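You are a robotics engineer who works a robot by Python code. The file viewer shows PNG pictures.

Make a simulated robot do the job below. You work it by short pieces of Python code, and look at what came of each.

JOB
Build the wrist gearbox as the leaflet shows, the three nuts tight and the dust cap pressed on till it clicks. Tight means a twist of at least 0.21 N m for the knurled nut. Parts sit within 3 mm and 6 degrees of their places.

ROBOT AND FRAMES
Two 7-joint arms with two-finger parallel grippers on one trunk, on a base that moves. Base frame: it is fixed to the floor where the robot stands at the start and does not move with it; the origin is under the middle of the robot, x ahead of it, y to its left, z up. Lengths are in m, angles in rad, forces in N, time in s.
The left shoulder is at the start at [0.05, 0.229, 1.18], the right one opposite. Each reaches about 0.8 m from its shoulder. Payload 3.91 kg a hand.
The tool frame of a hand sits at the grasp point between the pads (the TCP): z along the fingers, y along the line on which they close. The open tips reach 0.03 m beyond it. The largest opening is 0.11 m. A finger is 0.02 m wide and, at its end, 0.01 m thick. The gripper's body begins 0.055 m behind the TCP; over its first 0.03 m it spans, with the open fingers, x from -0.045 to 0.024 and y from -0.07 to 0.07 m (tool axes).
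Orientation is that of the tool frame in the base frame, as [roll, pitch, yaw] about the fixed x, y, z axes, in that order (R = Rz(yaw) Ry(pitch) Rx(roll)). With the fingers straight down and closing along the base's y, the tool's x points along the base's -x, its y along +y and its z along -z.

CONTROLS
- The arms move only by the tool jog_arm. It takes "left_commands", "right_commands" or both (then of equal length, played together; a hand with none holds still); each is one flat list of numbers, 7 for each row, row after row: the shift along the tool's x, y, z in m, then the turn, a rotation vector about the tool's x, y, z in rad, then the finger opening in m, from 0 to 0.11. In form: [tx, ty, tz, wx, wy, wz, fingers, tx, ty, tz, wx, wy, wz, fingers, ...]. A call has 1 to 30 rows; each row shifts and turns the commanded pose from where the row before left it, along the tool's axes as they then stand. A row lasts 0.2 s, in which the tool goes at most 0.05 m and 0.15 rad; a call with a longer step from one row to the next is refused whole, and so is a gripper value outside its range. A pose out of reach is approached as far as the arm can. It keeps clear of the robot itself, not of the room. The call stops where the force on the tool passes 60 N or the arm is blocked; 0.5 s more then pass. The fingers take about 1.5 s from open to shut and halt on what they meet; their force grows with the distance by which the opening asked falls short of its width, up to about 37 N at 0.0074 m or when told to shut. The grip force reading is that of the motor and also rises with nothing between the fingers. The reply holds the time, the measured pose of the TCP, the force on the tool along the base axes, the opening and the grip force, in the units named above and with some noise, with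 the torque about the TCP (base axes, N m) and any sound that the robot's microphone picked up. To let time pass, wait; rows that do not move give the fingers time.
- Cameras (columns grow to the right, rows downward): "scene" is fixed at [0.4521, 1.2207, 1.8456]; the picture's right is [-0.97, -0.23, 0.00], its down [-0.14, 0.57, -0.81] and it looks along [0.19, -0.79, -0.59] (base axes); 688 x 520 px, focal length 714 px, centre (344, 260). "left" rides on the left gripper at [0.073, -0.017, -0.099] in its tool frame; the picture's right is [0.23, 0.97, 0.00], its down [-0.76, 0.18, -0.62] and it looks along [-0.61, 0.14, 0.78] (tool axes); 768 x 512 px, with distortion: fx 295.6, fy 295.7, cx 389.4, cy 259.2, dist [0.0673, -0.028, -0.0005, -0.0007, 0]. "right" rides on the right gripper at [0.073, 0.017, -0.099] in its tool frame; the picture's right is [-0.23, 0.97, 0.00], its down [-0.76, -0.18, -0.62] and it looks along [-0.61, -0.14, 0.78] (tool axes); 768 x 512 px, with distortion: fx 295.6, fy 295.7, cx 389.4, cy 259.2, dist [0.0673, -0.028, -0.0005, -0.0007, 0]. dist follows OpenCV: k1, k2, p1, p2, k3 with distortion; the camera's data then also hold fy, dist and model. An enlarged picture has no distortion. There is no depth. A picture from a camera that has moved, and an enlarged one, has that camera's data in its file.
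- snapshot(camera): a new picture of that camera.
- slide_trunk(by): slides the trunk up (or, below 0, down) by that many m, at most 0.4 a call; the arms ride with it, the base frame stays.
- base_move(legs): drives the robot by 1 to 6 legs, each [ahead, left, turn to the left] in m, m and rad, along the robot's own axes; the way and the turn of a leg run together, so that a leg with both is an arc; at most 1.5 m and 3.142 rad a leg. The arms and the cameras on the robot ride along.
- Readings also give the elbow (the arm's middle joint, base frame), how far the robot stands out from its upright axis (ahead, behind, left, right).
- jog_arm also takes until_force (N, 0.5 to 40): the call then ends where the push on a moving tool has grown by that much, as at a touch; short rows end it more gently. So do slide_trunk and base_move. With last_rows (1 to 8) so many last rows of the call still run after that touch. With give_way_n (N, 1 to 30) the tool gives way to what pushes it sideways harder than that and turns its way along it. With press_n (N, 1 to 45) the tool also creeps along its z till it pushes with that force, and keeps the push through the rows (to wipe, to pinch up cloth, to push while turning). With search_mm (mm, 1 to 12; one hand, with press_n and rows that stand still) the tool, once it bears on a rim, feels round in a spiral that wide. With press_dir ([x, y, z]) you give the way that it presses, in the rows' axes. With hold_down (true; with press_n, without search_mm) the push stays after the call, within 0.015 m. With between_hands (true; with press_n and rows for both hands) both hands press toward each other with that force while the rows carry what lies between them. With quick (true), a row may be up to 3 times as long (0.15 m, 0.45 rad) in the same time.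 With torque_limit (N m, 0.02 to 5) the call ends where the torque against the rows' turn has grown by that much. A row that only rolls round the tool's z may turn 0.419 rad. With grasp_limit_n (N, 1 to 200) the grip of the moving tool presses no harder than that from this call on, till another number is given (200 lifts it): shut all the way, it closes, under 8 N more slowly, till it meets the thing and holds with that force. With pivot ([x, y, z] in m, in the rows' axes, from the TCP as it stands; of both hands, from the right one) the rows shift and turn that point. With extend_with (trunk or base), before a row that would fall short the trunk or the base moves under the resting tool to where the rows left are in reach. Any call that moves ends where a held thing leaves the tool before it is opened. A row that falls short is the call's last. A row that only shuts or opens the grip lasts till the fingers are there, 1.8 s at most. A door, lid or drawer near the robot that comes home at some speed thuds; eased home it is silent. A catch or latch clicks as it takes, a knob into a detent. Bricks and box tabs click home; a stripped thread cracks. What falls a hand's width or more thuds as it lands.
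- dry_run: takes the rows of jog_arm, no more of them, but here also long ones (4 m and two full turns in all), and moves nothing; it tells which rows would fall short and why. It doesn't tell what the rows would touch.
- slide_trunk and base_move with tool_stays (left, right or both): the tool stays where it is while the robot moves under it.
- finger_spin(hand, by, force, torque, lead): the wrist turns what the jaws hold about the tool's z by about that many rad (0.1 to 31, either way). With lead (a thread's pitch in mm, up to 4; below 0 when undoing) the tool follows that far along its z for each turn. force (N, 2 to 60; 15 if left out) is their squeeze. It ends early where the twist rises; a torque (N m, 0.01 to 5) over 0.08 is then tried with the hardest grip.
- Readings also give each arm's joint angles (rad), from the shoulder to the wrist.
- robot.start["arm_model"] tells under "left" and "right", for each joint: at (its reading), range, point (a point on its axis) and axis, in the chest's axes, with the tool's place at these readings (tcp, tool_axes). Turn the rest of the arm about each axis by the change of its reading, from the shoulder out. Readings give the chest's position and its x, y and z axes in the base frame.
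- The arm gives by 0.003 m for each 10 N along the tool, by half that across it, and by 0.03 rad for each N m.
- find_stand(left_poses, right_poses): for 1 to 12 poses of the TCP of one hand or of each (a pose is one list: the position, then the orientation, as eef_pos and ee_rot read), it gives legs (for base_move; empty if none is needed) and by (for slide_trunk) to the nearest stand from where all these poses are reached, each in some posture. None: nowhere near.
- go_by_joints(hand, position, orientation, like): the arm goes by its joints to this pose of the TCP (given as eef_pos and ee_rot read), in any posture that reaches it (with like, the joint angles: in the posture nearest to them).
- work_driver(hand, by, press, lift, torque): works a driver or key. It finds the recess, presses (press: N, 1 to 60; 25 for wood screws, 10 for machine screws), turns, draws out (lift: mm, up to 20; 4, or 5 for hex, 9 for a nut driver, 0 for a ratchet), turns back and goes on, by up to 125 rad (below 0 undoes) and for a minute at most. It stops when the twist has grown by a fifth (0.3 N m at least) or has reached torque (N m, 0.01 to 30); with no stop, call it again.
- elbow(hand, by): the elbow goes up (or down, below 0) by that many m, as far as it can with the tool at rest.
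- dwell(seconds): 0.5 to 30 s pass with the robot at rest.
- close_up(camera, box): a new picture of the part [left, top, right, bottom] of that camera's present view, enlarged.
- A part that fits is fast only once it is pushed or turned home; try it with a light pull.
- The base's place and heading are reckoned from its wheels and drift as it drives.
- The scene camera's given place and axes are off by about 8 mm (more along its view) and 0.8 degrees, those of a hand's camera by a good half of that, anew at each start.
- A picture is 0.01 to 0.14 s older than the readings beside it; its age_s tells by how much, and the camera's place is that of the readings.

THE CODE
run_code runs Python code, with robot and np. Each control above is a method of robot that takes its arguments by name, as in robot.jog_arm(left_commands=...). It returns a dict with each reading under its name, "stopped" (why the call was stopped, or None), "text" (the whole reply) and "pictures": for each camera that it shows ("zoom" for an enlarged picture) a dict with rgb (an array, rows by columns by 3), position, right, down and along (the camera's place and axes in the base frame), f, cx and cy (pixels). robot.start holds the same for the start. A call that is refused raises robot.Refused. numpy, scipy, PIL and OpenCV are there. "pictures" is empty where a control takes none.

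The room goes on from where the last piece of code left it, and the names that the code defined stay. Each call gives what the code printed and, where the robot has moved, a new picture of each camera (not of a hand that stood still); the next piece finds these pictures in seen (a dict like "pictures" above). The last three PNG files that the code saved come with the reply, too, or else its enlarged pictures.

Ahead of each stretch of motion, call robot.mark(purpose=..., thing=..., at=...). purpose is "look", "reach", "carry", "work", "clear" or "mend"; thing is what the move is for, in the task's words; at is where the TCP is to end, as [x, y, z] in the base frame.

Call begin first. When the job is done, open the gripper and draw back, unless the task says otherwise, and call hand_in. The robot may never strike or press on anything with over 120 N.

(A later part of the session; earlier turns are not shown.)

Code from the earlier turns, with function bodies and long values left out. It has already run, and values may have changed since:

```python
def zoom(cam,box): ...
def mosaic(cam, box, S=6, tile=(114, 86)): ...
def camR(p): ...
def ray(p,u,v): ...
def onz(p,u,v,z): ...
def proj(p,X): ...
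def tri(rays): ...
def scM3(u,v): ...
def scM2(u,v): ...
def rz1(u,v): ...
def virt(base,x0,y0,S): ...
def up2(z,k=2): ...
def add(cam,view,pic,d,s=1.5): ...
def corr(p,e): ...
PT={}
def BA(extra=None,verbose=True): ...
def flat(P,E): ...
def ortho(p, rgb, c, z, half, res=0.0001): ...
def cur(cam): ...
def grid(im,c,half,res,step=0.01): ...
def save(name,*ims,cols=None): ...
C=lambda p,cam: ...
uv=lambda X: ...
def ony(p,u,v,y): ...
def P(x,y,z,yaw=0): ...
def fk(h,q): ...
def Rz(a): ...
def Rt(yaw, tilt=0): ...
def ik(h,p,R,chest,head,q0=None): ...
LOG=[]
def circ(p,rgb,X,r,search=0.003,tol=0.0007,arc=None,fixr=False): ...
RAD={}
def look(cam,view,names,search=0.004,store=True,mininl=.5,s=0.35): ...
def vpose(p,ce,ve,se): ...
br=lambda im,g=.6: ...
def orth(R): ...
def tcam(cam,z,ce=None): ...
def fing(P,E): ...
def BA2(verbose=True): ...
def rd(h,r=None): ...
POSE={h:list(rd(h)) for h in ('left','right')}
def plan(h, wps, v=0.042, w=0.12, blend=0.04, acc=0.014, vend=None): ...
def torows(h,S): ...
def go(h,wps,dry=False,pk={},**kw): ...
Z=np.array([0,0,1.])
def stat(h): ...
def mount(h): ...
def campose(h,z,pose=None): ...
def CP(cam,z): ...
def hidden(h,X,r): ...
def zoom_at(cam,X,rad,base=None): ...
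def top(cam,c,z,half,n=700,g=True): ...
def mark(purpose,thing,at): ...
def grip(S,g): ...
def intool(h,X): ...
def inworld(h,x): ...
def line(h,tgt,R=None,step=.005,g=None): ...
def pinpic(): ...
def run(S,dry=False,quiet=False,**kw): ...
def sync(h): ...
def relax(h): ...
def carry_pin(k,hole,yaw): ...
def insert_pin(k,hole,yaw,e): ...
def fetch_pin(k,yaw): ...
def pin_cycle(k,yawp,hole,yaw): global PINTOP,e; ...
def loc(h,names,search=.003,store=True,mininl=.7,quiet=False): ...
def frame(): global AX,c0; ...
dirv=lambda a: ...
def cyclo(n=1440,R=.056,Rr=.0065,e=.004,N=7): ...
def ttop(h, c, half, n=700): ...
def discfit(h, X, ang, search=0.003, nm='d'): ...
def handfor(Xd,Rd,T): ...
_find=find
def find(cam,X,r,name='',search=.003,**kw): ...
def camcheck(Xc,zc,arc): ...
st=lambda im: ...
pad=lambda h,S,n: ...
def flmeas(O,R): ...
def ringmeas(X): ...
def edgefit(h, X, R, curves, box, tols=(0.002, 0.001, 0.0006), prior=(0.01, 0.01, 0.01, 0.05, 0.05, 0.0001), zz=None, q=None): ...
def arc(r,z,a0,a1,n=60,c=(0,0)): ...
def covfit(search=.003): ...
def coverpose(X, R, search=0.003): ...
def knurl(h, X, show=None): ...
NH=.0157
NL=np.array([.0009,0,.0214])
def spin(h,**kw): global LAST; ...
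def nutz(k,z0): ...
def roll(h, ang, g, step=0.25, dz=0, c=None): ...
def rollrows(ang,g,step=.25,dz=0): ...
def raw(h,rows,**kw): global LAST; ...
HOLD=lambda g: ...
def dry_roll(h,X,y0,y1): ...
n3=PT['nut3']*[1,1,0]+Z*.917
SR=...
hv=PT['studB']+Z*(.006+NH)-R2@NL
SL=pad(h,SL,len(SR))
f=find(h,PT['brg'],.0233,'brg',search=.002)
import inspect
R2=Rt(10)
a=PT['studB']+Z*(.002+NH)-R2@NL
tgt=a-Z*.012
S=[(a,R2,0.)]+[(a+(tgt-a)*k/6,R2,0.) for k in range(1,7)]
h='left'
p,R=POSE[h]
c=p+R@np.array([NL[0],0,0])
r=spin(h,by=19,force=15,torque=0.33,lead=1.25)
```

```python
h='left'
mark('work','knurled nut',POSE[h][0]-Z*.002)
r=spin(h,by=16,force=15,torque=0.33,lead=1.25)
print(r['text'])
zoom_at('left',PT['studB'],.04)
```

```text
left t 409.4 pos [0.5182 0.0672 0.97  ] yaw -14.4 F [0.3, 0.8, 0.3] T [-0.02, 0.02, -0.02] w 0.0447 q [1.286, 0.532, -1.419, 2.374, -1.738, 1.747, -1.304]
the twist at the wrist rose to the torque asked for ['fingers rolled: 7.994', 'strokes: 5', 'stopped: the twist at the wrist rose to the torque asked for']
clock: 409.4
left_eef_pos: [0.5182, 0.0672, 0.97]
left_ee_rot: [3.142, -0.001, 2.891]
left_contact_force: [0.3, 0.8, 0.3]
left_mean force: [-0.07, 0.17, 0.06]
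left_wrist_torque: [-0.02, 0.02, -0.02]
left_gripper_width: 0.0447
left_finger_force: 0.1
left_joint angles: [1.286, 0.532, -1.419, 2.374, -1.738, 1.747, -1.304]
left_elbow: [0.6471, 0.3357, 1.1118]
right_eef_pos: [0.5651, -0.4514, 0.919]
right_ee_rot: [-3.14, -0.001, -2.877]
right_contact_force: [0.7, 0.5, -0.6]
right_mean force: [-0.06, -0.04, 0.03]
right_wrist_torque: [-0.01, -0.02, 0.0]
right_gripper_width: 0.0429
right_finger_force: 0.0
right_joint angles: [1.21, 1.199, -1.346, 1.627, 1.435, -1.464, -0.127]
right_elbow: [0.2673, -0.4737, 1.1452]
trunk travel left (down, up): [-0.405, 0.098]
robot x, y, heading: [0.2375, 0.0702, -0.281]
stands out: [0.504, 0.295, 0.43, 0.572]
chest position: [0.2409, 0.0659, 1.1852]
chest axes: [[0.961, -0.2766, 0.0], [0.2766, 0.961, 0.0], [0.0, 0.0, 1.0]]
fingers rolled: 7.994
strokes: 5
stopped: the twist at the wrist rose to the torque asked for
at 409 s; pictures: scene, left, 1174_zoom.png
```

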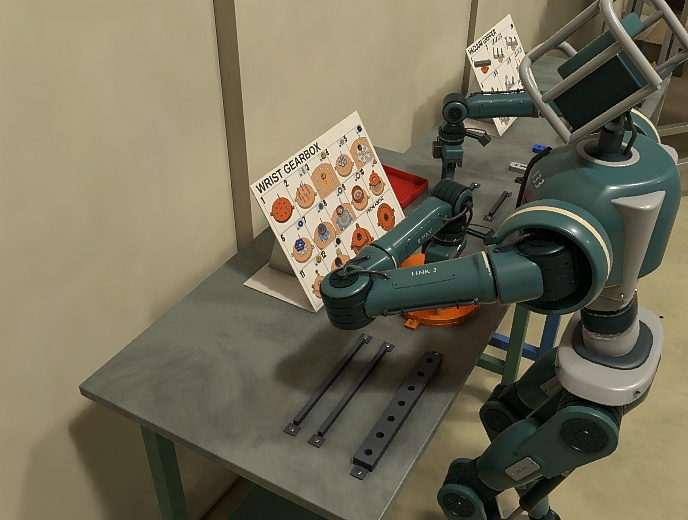

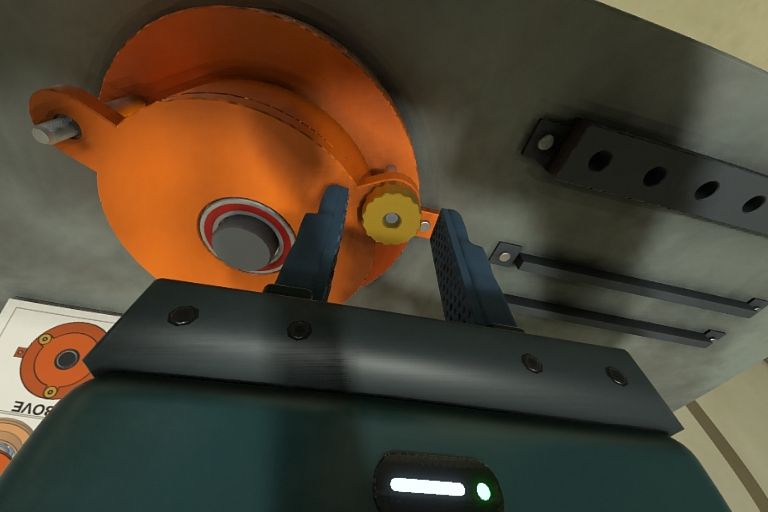

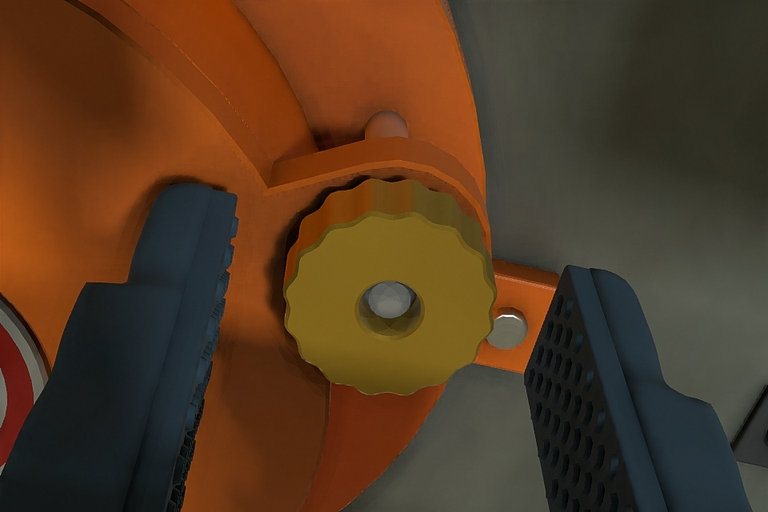

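```python
a=zoom('left',[10,40,210,190])
b=zoom('left',[170,50,400,220])
X=find('left',np.array([0.5179,0.0662,0.945]),.00435,'bore',tol=.0003)
print(X)
X3=find('right',PT['nut3'],.00435,'bore',tol=.0003)
print(X3, PT['nut3'])
zoom_at('right',PT['nut3'],.04)
```

```text
{'X': array([0.5182, 0.0671, 0.945 ]), 'r': np.float64(0.004374016514375269), 'inl': np.float64(0.9888888888888889), 'vis': array([[[114,  89,  24],
        [113,  89,  25],
        [114,  90,  25],
        ...,
        [101,  79,  21],
        [101,  79,  22],
        [100,  78,  21]],

       [[115,  89,  25],
        [115,  91,  26],
        [115,  91,  26],
        ...,
        [101,  79,  21],
        [100,  78,  21],
        [100,  78,  21]],

       [[115,  90,  26],
        [115,  89,  26],
        [114,  88,  24],
        ...,
        [101,  79,  22],
        [100,  77,  20],
        [101,  78,  21]],

       ...,

       [[112,  89,  26],
        [112,  89,  26],
        [112,  89,  26],
        ...,
        [115,  90,  26],
        [115,  90,  27],
        [116,  91,  26]],

       [[111,  88,  25],
        [113,  89,  26],
        [113,  89,  26],
        ...,
        [115,  90,  26],
        [115,  90,  26],
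        [115,  91,  26]],

       [[112,  89,  25],
        [114,  90,  26],
        [113,  88,  25],
        ...,
        [114,  89,  25],
        [115,  89,  26],
        [115,  90,  26]]], shape=(219, 219, 3), dtype=uint8), 'z': {'position': array([0.4421, 0.0687, 1.0701]), 'right': array([0.0222, 0.9998, 0.0001]), 'down': array([ 0.7819, -0.0174,  0.6231]), 'along': array([ 0.623 , -0.0138, -0.7821]), 'f': 1779.1, 'cx': 379.9, 'cy': 493.8, 'age_s': 0.043}, 'uv': array([393.8423, 261.6927])}
{'X': array([ 0.5656, -0.4512,  0.8746]), 'r': np.float64(0.004334480598394705), 'inl': np.float64(0.9888888888888889), 'vis': array([[[ 95,  69,  18],
        [ 95,  69,  17],
        [ 93,  66,  15],
        ...,
        [ 90,  66,  15],
        [ 89,  65,  15],
        [ 89,  65,  15]],

       [[ 94,  67,  16],
        [ 94,  67,  15],
        [ 93,  66,  15],
        ...,
        [ 90,  66,  15],
        [ 90,  66,  15],
        [ 90,  65,  15]],

       [[ 95,  68,  17],
        [ 94,  68,  16],
        [ 94,  67,  15],
        ...,
        [ 90,  66,  15],
        [ 90,  66,  15],
        [ 90,  66,  16]],

       ...,

       [[128,  95,  29],
        [127,  95,  29],
        [127,  95,  27],
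        ...,
        [122,  93,  26],
        [123,  94,  27],
        [122,  93,  26]],

       [[129,  96,  29],
        [127,  95,  29],
        [126,  94,  27],
        ...,
        [122,  93,  26],
        [123,  94,  27],
        [123,  93,  27]],

       [[127,  96,  28],
        [128,  96,  28],
        [128,  95,  28],
        ...,
        [122,  92,  26],
        [122,  93,  26],
        [123,  93,  27]]], shape=(219, 219, 3), dtype=uint8), 'z': {'position': array([ 0.49  , -0.4543,  1.0181]), 'right': array([-0.037 ,  0.9993, -0.0037]), 'down': array([0.7789, 0.0312, 0.6263]), 'along': array([ 0.626 ,  0.0203, -0.7796]), 'f': 1780.2, 'cx': 378.2, 'cy': 647.1, 'age_s': 0.052}, 'uv': array([391.5226, 268.0353])} [ 0.5646 -0.4519  0.8746]
at 409 s; pictures: 1178_zoom.png, 1180_zoom.png, 1181_zoom.png
```

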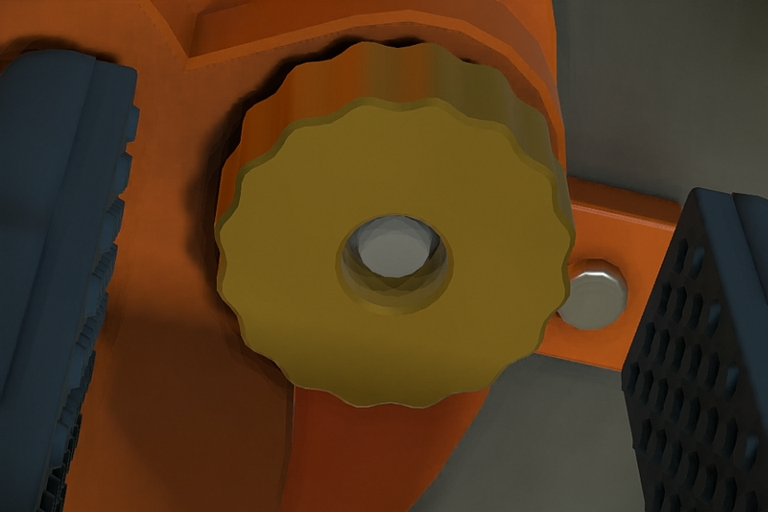

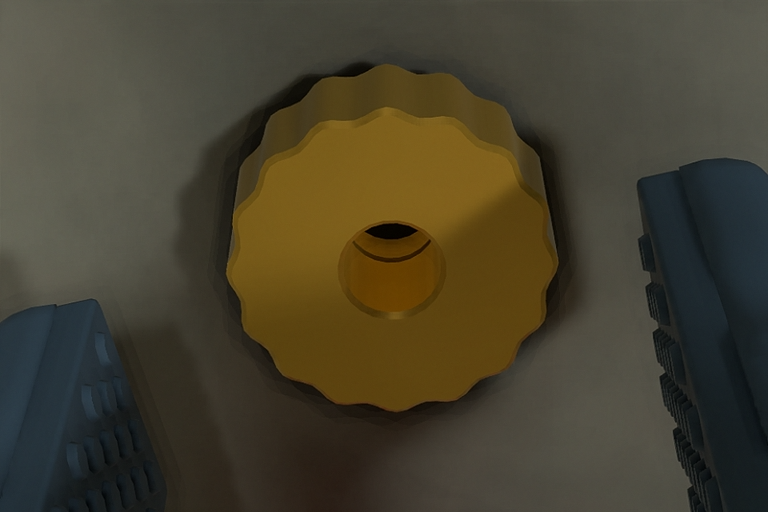

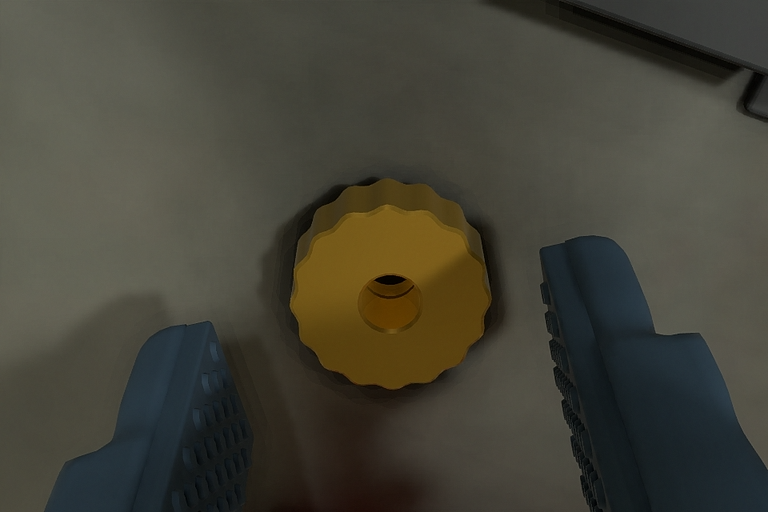

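```python
a=zoom('left',[10,40,210,190])
b=zoom('left',[170,50,400,220])
```

```text
at 409 s; pictures: 1182_zoom.png, 1183_zoom.png
```

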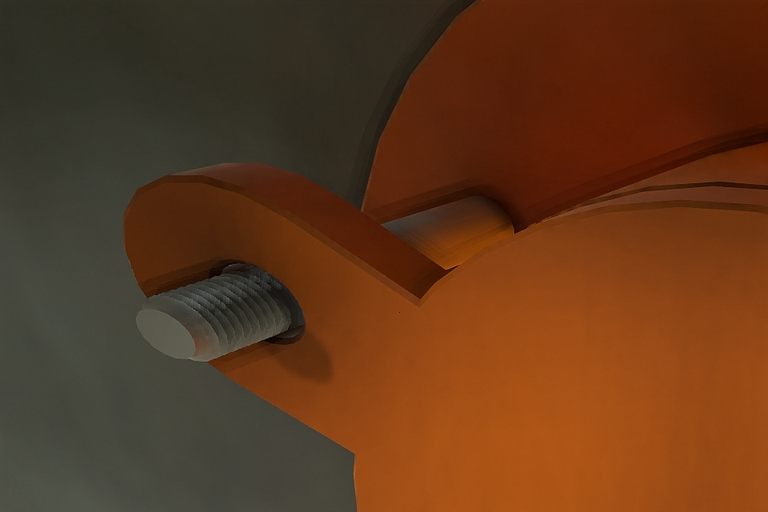

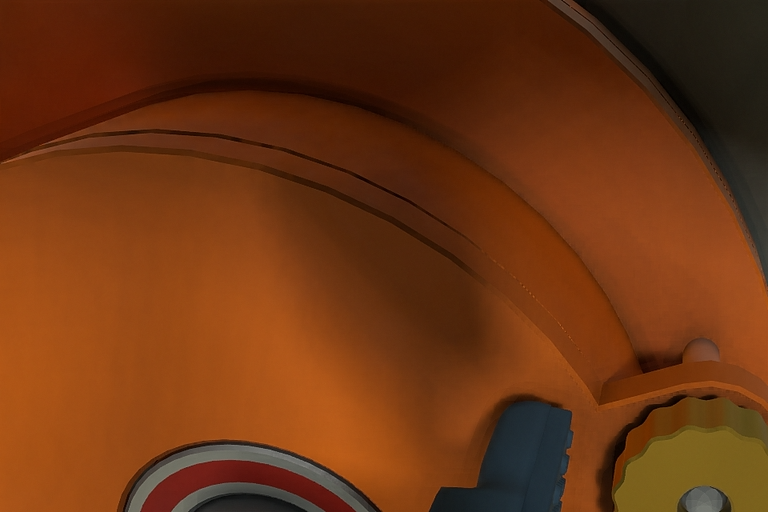

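```python
for r in LOG[-26:]:
    print(r['clock'], np.round(r['left_eef_pos'],3), np.round(np.degrees(r['left_ee_rot'][2])%360-180,0), np.round(r['left_elbow'],2), '|', np.round(r['right_eef_pos'],3))
```

```text
161.3 [0.917 0.279 0.921] 39.0 [0.64 0.38 1.14] | [ 0.548 -0.084  0.986]
162.2 [0.917 0.279 0.921] 39.0 [0.64 0.38 1.14] | [ 0.55  -0.084  0.972]
164.5 [0.917 0.28  0.922] 39.0 [0.64 0.39 1.14] | [ 0.55  -0.083  0.936]
165.5 [0.917 0.279 0.921] 39.0 [0.64 0.39 1.14] | [ 0.55  -0.083  0.936]
168.6 [0.917 0.278 0.893] 40.0 [0.64 0.38 1.12] | [ 0.57  -0.337  0.93 ]
169.6 [0.917 0.28  0.892] 39.0 [0.64 0.38 1.13] | [ 0.57  -0.338  0.93 ]
171.0 [0.918 0.281 0.902] 39.0 [0.64 0.39 1.13] | [ 0.571 -0.337  0.93 ]
172.2 [0.918 0.28  0.892] 40.0 [0.64 0.38 1.13] | [ 0.57  -0.338  0.93 ]
174.7 [0.936 0.348 0.908] 69.0 [0.64 0.39 1.13] | [ 0.57  -0.338  0.93 ]
176.7 [0.936 0.351 0.894] 69.0 [0.64 0.38 1.13] | [ 0.57  -0.337  0.93 ]
178.3 [0.933 0.351 0.925] 70.0 [0.63 0.39 1.14] | [ 0.571 -0.337  0.93 ]
183.7 [ 0.49  -0.003  0.982] 73.0 [0.66 0.24 1.14] | [ 0.571 -0.338  0.93 ]
185.6 [ 0.494 -0.002  0.972] 72.0 [0.66 0.25 1.14] | [ 0.571 -0.338  0.93 ]
187.1 [ 0.495 -0.002  1.002] 72.0 [0.66 0.25 1.16] | [ 0.571 -0.338  0.93 ]
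190.7 [0.634 0.393 0.915] 10.0 [0.41 0.58 1.19] | [ 0.571 -0.335  0.894]
194.0 [0.638 0.39  0.896] 10.0 [0.42 0.57 1.19] | [ 0.62  -0.038  0.984]
196.3 [0.638 0.39  0.896] 10.0 [0.42 0.57 1.19] | [ 0.621 -0.038  0.97 ]
197.3 [0.638 0.39  0.896] 10.0 [0.42 0.57 1.19] | [ 0.619 -0.039  0.97 ]
226.9 [0.638 0.39  0.896] 10.0 [0.42 0.57 1.19] | [ 0.621 -0.038  0.969]
294.6 [0.638 0.39  0.896] 10.0 [0.42 0.57 1.19] | [ 0.62  -0.039  0.963]
297.2 [0.638 0.39  0.896] 10.0 [0.42 0.57 1.19] | [ 0.621 -0.038  0.963]
300.8 [0.519 0.066 0.986] 10.0 [0.65 0.33 1.14] | [ 0.565 -0.451  0.918]
302.8 [0.519 0.067 0.972] 10.0 [0.65 0.34 1.13] | [ 0.565 -0.451  0.919]
303.6 [0.518 0.068 0.974] 10.0 [0.65 0.34 1.13] | [ 0.565 -0.451  0.919]
363.4 [0.518 0.066 0.972] -91.0 [0.65 0.33 1.13] | [ 0.565 -0.451  0.919]
409.4 [0.518 0.067 0.97 ] -14.0 [0.65 0.34 1.11] | [ 0.565 -0.451  0.919]
at 409 s; pictures: none, as the robot has not moved
```

```python
PT['nut3']=X3['X'].copy()
pl=POSE['left'][0]
parkL=np.array([0.62,0.38,1.01])
SL=plan('left',[(pl+Z*.045,None,None),(parkL,Rt(10),None)],blend=.03)
g=np.array([PT['nut3'][0],PT['nut3'][1],0.8955])
SR=plan('right',[(g,Rt(15),None)],acc=.006)
print(len(SL),len(SR))
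SR=SR+[SR[-1]]+[(g,Rt(15),0.)]*max(4,len(SL)-len(SR)-1)
run({'left':SL,'right':SR},dry=True)
mark('reach','knurled nut',g)
r=run({'left':SL,'right':SR})
f=find('right',PT['nut3'],.00435,'bore',tol=.0003)
NR=intool('right',f['X']); print(NR,f['r'],f['inl'])
zoom('scene',[385,240,500,326])
```

```text
12 4
12 left hand would fall short: row 6 (row 6: joint 4 at its end (1 is at the shoulder); short by 0.01 m and 0.017 rad; another posture of the arm reaches the last pose; with extend_with the robot looks for a place from which the rows are in reach)
left t 412.2 n 12 pos [0.6204 0.3797 1.0091] d [ 0.4 -0.3 -0.9] [-4.7  0.2 -6.9] F [0.4, -0.1, -0.2] T [-0.04, 0.0, 0.02] w 0.0447 0.2 q [1.265, 1.787, -1.239, 2.285, -1.497, 1.55, -2.183]
right t 412.2 n 12 pos [ 0.5657 -0.4514  0.8974] d [ 0.1 -0.2  1.9] [-0.8  0.8 -4.2] F [1.2, -0.1, 1.2] T [0.02, -0.02, -0.02] w 0.0285 36.7 q [1.173, 1.185, -1.358, 1.606, 1.415, -1.419, -0.122]
[0.0006 0.     0.0213] 0.004317226563958103 0.9333333333333333
at 412 s; pictures: scene, right, left, 1187_zoom.png, 1188_zoom.png
```

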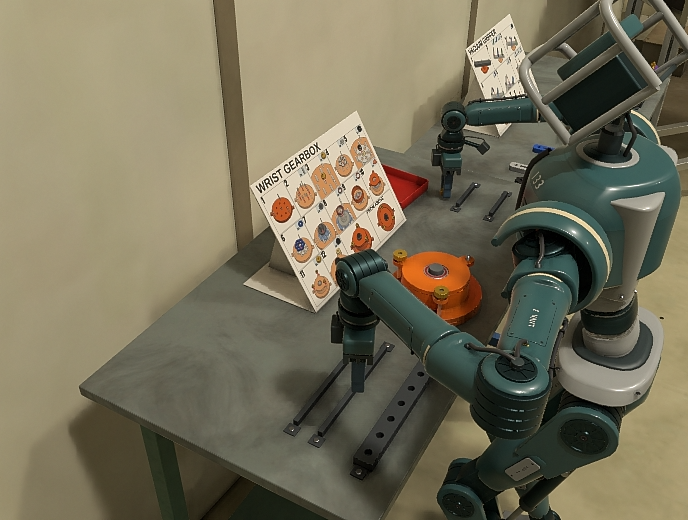

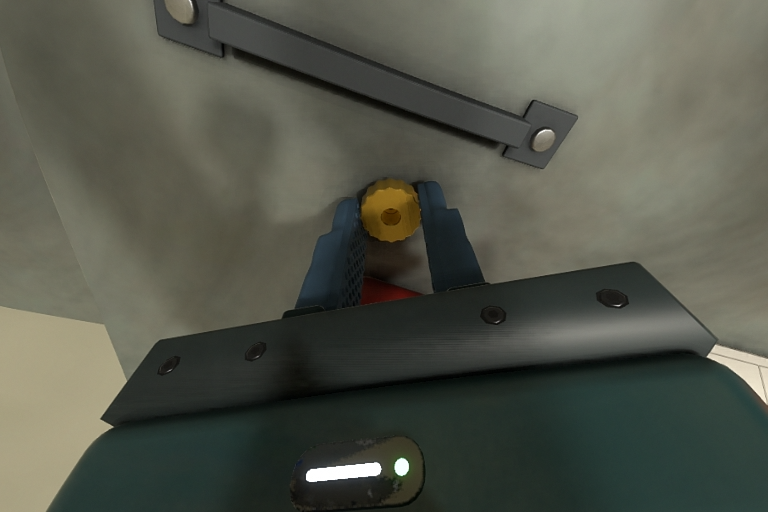

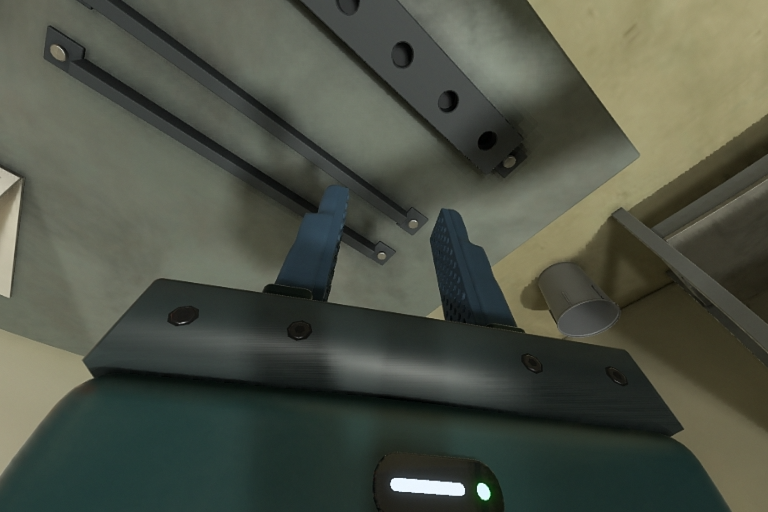

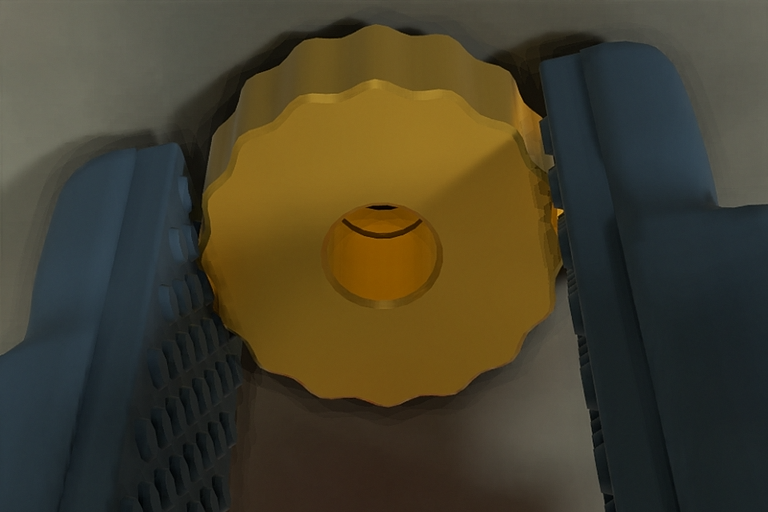

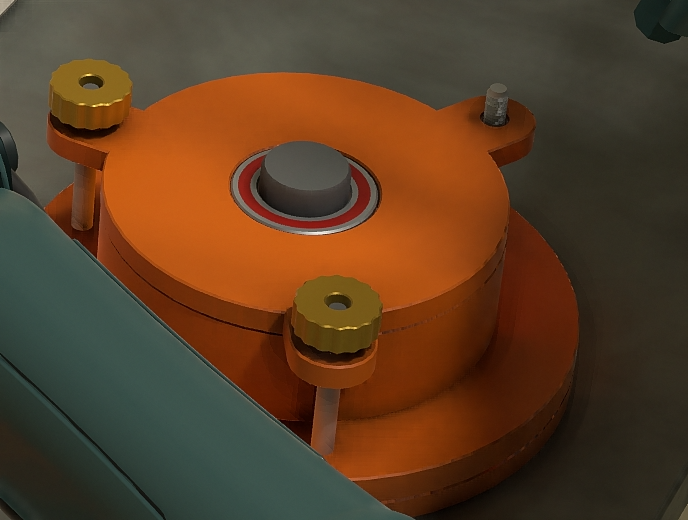

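```python
h='right'
R2=Rt(35)
a=PT['studC']+Z*(.008+NH)-R2@NR
p=POSE[h][0]
S=plan(h,[(np.r_[p[0],p[1]+.01,1.005],None,0.),(np.r_[a[:2],1.005],R2,0.),(a,R2,0.)],blend=.06,vend=.007)
print(a,len(S),[np.round(s[0],3) for s in S])
run({h:S},dry=True)
```

```text
[ 0.4779 -0.075   0.9876] 16 [array([ 0.566, -0.45 ,  0.904]), array([ 0.566, -0.449,  0.926]), array([ 0.565, -0.444,  0.96 ]), array([ 0.561, -0.424,  0.994]), array([ 0.552, -0.386,  1.005]), array([ 0.543, -0.347,  1.005]), array([ 0.534, -0.307,  1.005]), array([ 0.524, -0.268,  1.005]), array([ 0.515, -0.229,  1.005]), array([ 0.505, -0.189,  1.005]), array([ 0.496, -0.152,  1.005]), array([ 0.489, -0.122,  1.005]), array([ 0.483, -0.099,  1.003]), array([ 0.48 , -0.082,  0.999]), array([ 0.478, -0.075,  0.992]), array([ 0.478, -0.075,  0.988])]
16 every row is in reach
at 412 s; pictures: scene
```

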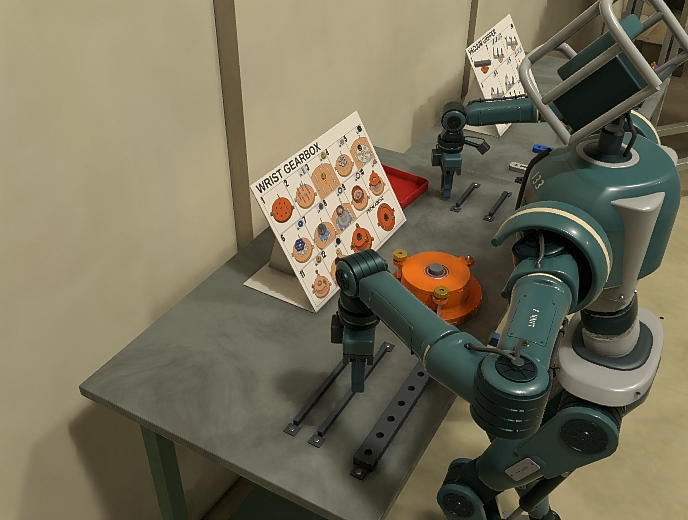

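```python
mark('carry','knurled nut',a)
r=run({h:S})
F=loc(h,['studC','rivL','rivR','r1','r5','r6','brg'],store=False)
f=find('right',inworld(h,NR),.00435,'bore',tol=.0003)
NR=intool('right',f['X']); print(NR,f['r'],f['inl'])
print('nut bottom - stud', (inworld(h,NR+Z*NH)-PT['studC'])*1e3)
zoom_at('right',PT['studC'],.04)
```

```text
right t 415.8 n 16 pos [ 0.4764 -0.0766  0.9873] d [-1.5 -1.6 -0.3] [ 5.8 -2.   0.7] F [-0.6, 0.2, -0.8] T [0.02, -0.02, 0.02] w 0.0285 36.8 q [1.41, 0.517, -1.464, 2.37, 1.491, -1.684, 0.949]
rv77 [] rms 0.00 pose [ 0.4763 -0.0764  0.9875] vs read [0. 0. 0. 0. 0. 0.]
[0.0005 0.     0.0213] 0.004344018587651584 1.0
nut bottom - stud [-1.43   -1.2012  7.8518]
at 416 s; pictures: scene, right, 1195_zoom.png, 1196_zoom.png, 1197_zoom.png
```

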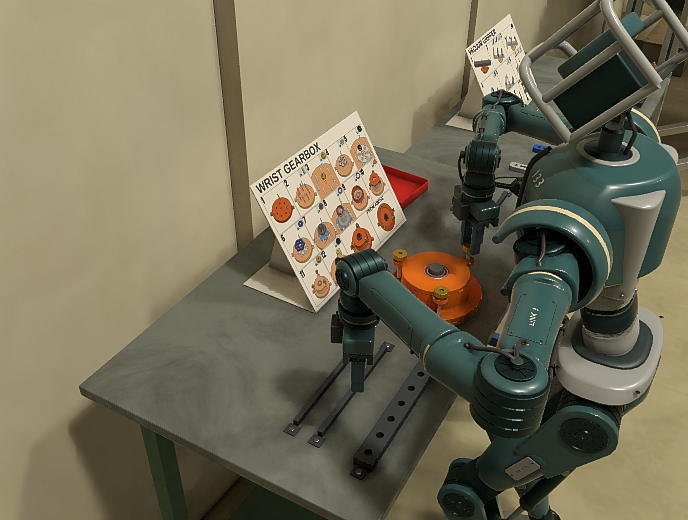

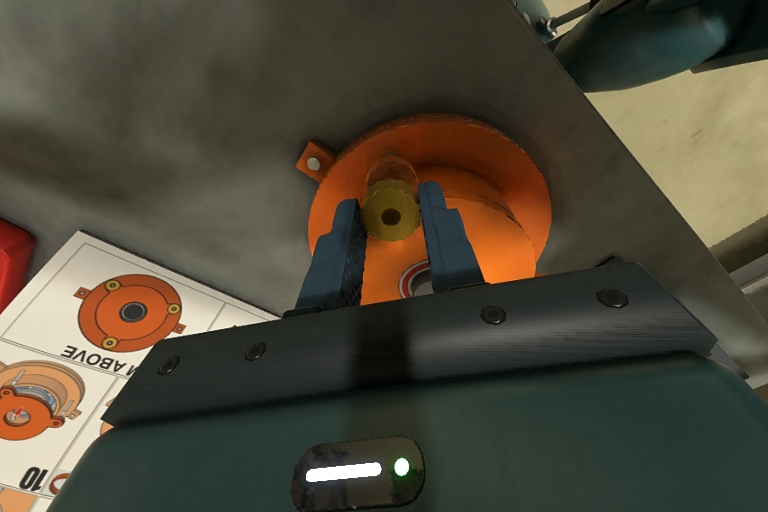

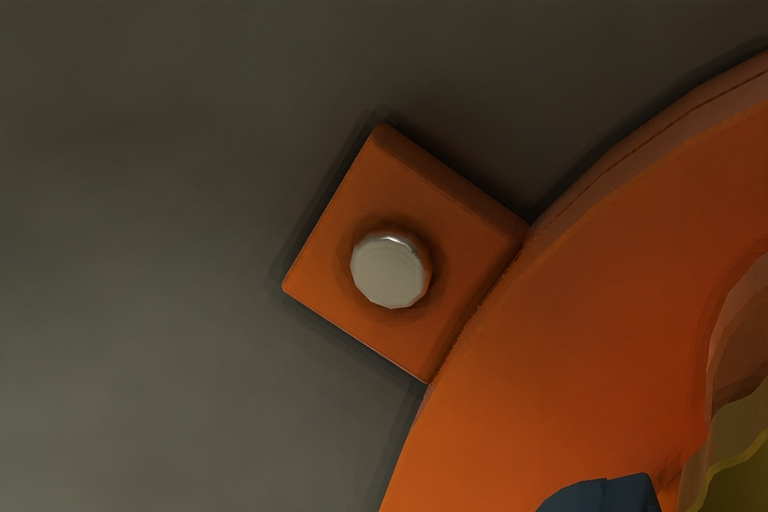

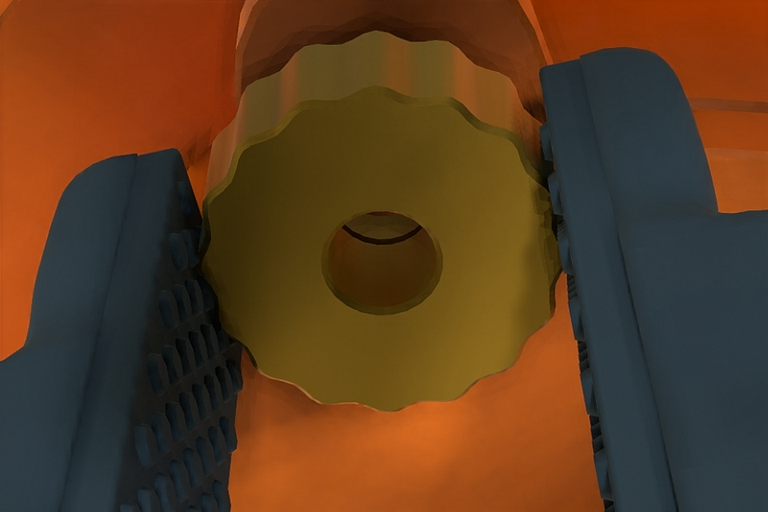

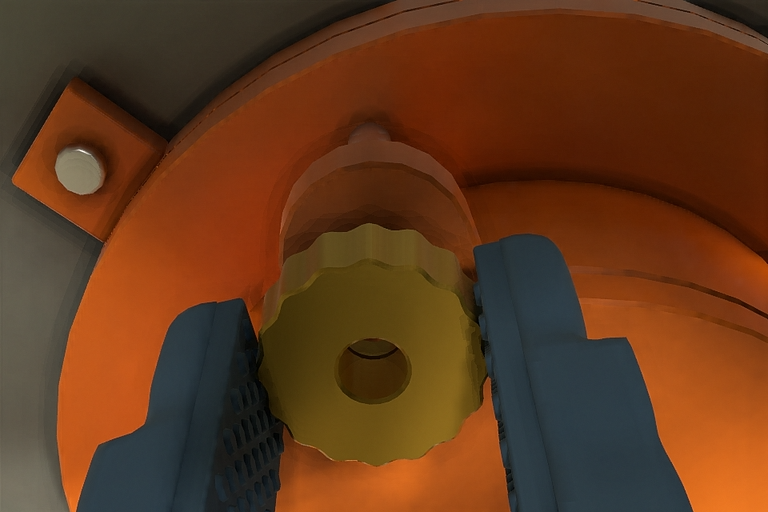

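```python
print(PT['rivR'],RAD['rivR'],PT['rivL'])
for tol in (.0002,.0003,.0004):
    f=find('right',PT['rivR'],RAD['rivR'],'rivR',.003,tol=tol)
    print(tol,(f['X']-PT['rivR'])*1e3,f['r'],f['inl'])
save('rivRvis_c',f['vis'])
z=zoom_at('scene',PT['studC']+Z*.008,.035)
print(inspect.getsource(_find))
```

```text
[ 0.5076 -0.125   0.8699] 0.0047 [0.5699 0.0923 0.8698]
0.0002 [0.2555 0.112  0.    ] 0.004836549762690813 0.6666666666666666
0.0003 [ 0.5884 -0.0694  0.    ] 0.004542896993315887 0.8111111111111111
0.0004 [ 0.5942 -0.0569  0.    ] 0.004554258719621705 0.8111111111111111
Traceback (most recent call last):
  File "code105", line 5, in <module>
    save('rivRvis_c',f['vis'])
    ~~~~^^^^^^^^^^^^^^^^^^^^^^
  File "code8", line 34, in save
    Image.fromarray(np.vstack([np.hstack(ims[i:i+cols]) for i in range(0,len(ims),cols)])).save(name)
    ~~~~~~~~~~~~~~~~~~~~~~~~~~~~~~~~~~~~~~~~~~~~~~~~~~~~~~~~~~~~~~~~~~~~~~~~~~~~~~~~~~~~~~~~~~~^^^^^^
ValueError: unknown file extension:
at 416 s; pictures: 1199_zoom.png, 1200_zoom.png, 1201_zoom.png
```

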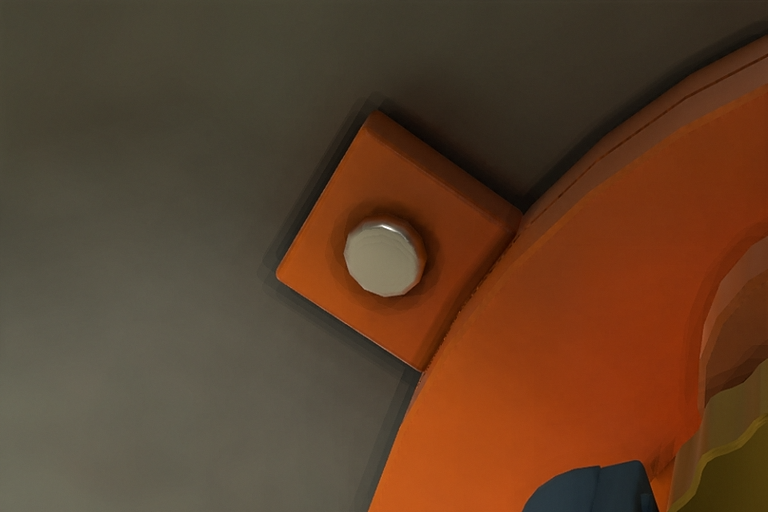

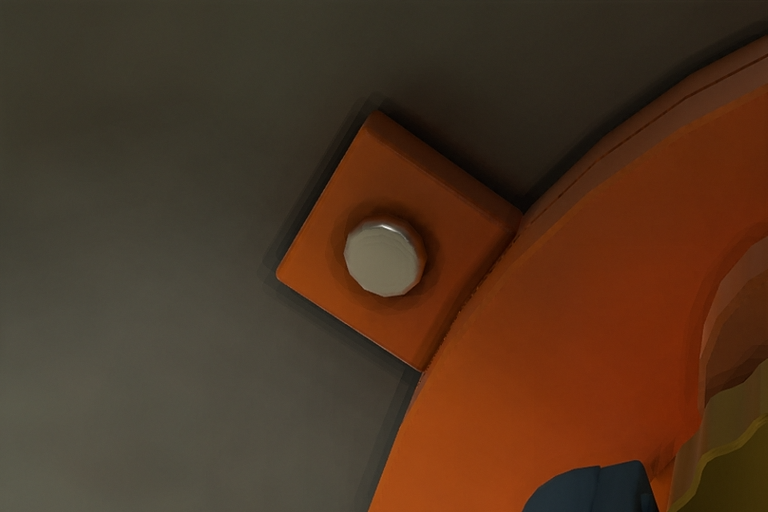

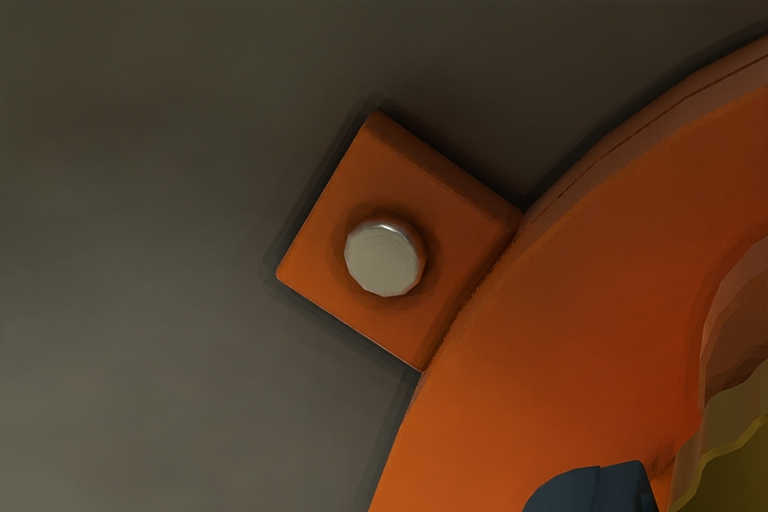

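```python
z=zoom_at('scene',PT['studC']+Z*.008,.03)
print(proj(z,PT['studC']),proj(z,inworld(h,NR)),proj(z,PT['studC']+Z*(.0079+NH)))
```

```text
[[361.6936 286.1858]] [[372.9543 231.4274]] [[368.5545 232.7717]]
at 416 s; pictures: 1203_zoom.png
```

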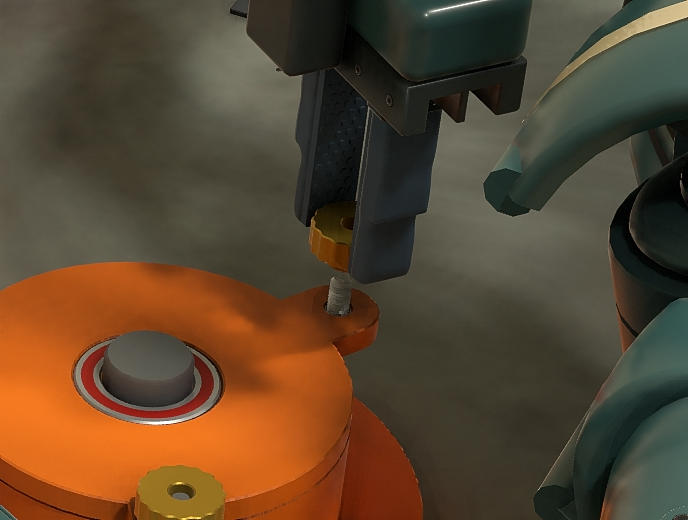

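```python
h='right'
a=PT['studC']+Z*(.002+NH)-R2@NR+np.array([.0002,0,0]); tgt=a-Z*.012
mark('carry','knurled nut',tgt)
S=[(a+Z*.002,R2,0.),(a,R2,0.)]+[(a+(tgt-a)*k/6,R2,0.) for k in range(1,7)]
r=run({h:S},until_force=5)
zoom_at('right',PT['studC'],.04)
z=zoom_at('scene',PT['studC']+Z*.008,.03)
```

```text
right t 418.1 n 8 pos [ 0.4781 -0.0741  0.9728] d [0.1 0.9 3.2] [-8.2  8.9  4.7] F [-2.4, -1.0, 0.3] T [-0.06, 0.07, 0.02] w 0.0284 36.3 q [1.384, 0.504, -1.501, 2.349, 1.447, -1.677, 0.941]
!! stopped in row 8 (right hand): the force on the tool changed by as much as was asked; the commanded pose now lies on the row's line, as far along as the tool got ["stopped in row 8 (right hand): the force on the tool changed by as much as was asked; the commanded pose now lies on the row's line, as far along as the tool got"]
at 418 s; pictures: scene, right, 1206_zoom.png, 1208_zoom.png
```

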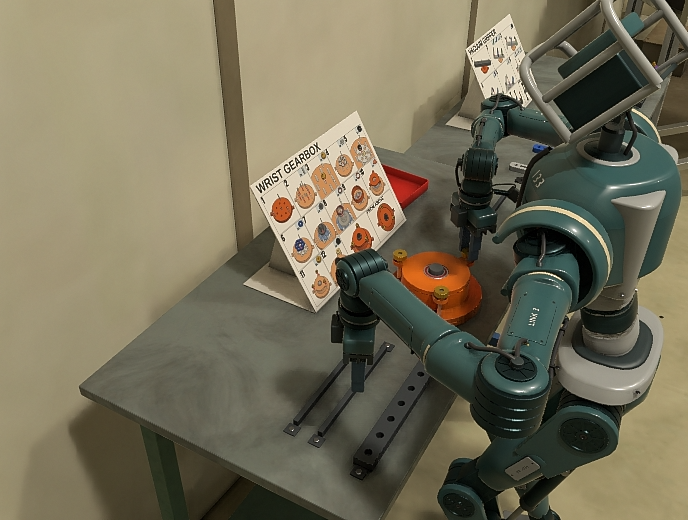

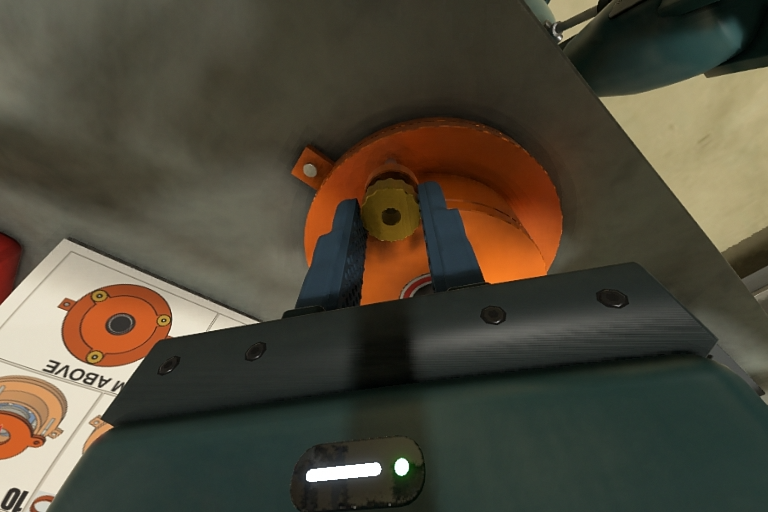

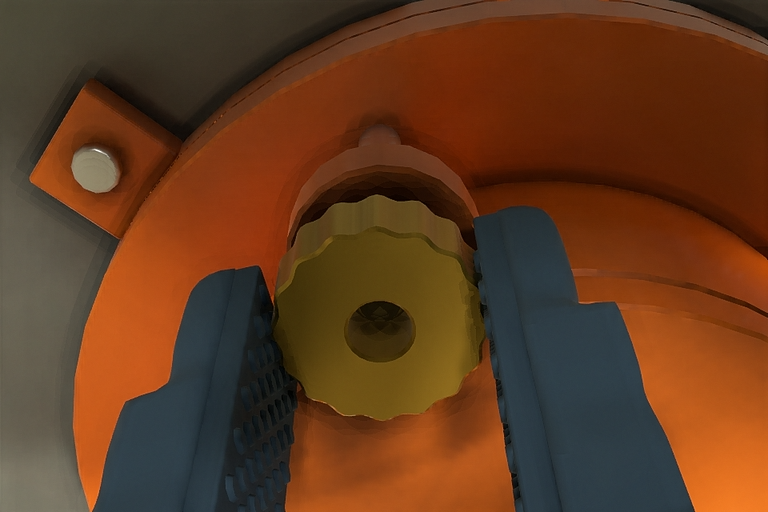

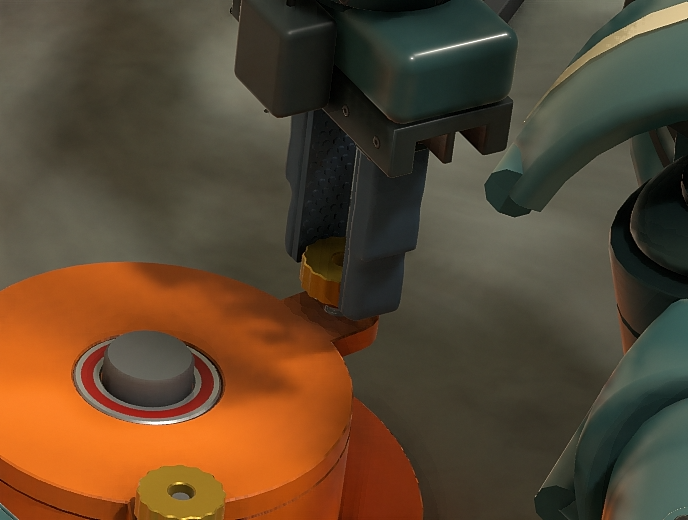

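```python
h='right'
sync(h)
p,R=POSE[h]
c=np.array([0.4774,-0.0749,p[2]])
mark('work','knurled nut',c-Z*.005)
r=run({h:[(p,R2,.036),(c,R2,.036)]})
r=spin(h,by=19,force=15,torque=0.33,lead=1.25)
zoom_at('right',PT['studC'],.04)
```

```text
right t 418.9 n 2 pos [ 0.4779 -0.0745  0.9727] d [ 0.5  0.4 -0.1] [ 3.3 -7.5 -5.3] F [0.3, 0.6, 0.2] T [0.02, 0.02, 0.01] w 0.0364 0.2 q [1.381, 0.517, -1.499, 2.365, 1.429, -1.667, 0.949]
right t 477.7 pos [ 0.4772 -0.0744  0.9672] yaw -65.4 F [-0.6, 0.1, -0.7] T [0.01, -0.03, -0.04] w 0.0449 q [0.998, 0.433, -1.187, 2.358, 1.26, -2.012, 2.615]
None ['fingers rolled: 17.453', 'strokes: 7']
at 478 s; pictures: scene, right, 1213_zoom.png
```

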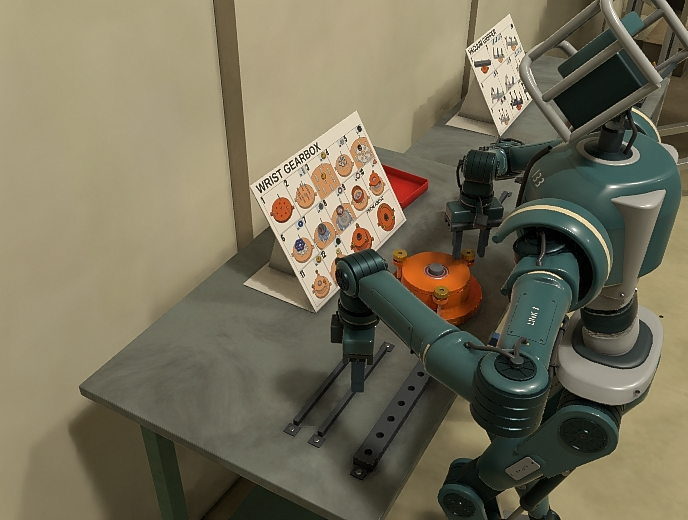

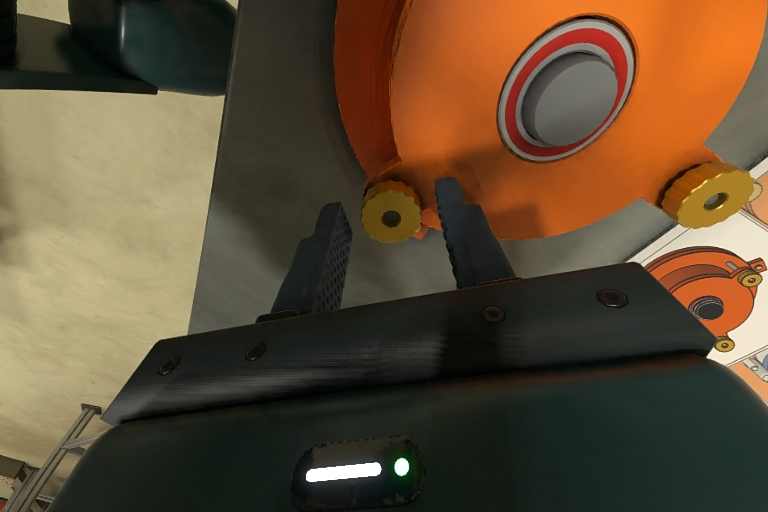

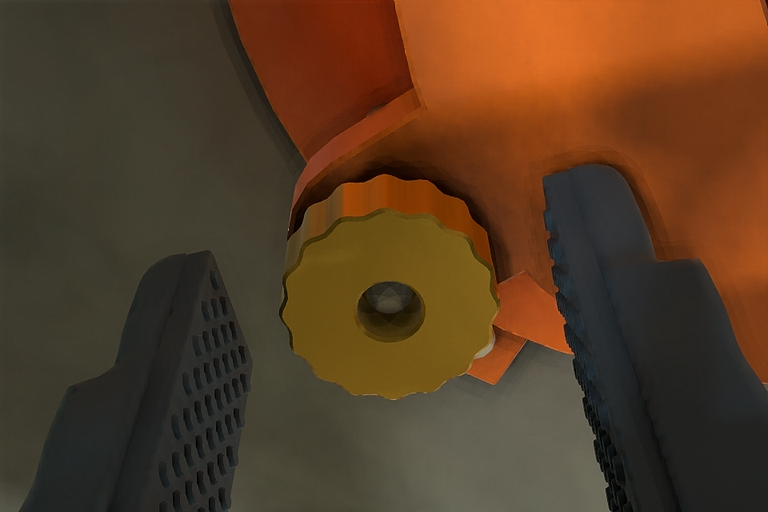

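```python
h='right'
mark('work','knurled nut',POSE[h][0]-Z*.002)
r=spin(h,by=14,force=15,torque=0.33,lead=1.25)
zoom_at('right',PT['studC'],.04)
zoom('scene',[385,240,500,326])
```

```text
right t 533.6 pos [ 0.4782 -0.0741  0.9665] yaw -2.6 F [-0.5, -0.5, 0.5] T [0.03, 0.0, 0.03] w 0.0449 q [1.072, 0.466, -1.26, 2.363, 1.283, -1.929, 1.538]
the twist at the wrist rose to the torque asked for ['fingers rolled: 11.345', 'strokes: 6', 'stopped: the twist at the wrist rose to the torque asked for']
at 534 s; pictures: scene, right, 1217_zoom.png, 1218_zoom.png
```

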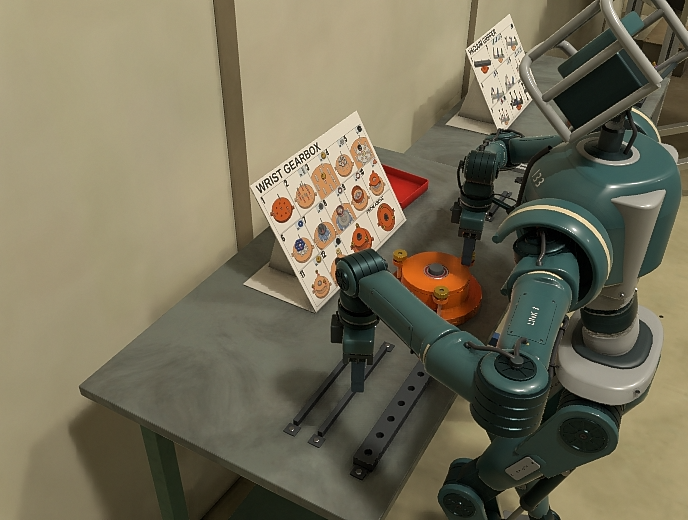

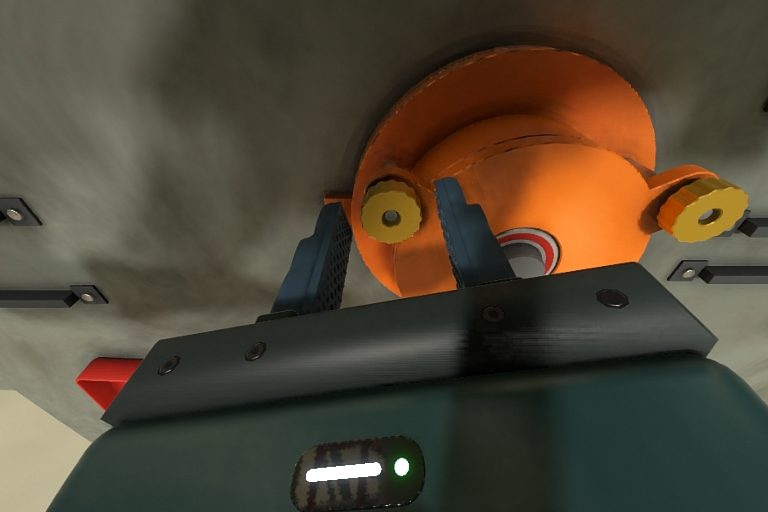

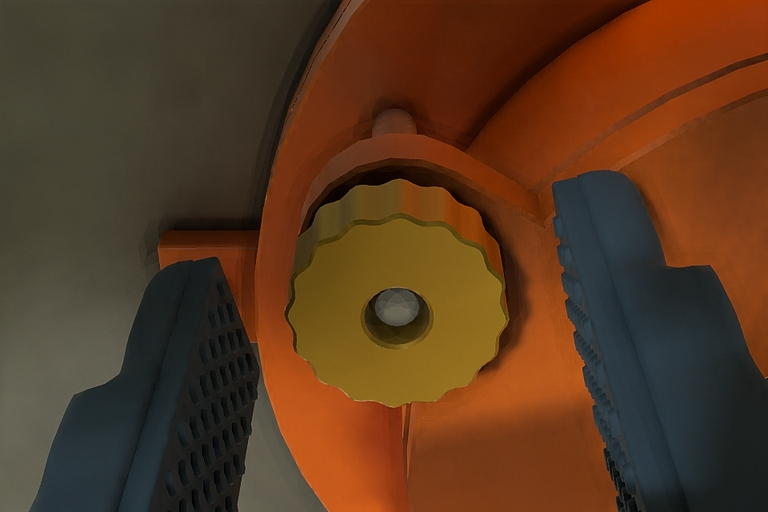

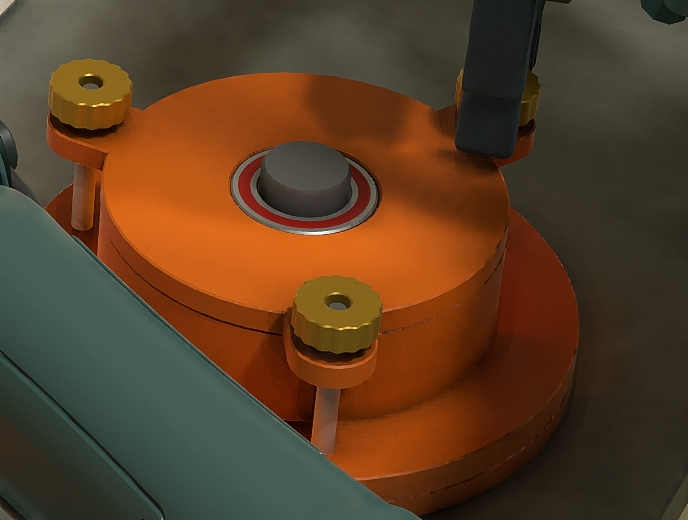

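```python
for k in 'AB':
    try: print(k,nutz(k,0.945))
    except Exception as e: print(k,e)
b=zoom('right',[420,100,680,260])
```

```text
nut A bore z 0.9453 gap 1.0 side 0.19 0.8666666666666667
A 0.9453493590685698
nut B bore z 0.9453 gap 0.9 side 0.12 0.9
B 0.9452968464901037
at 534 s; pictures: 1221_zoom.png, 1222_zoom.png, 1223_zoom.png
```

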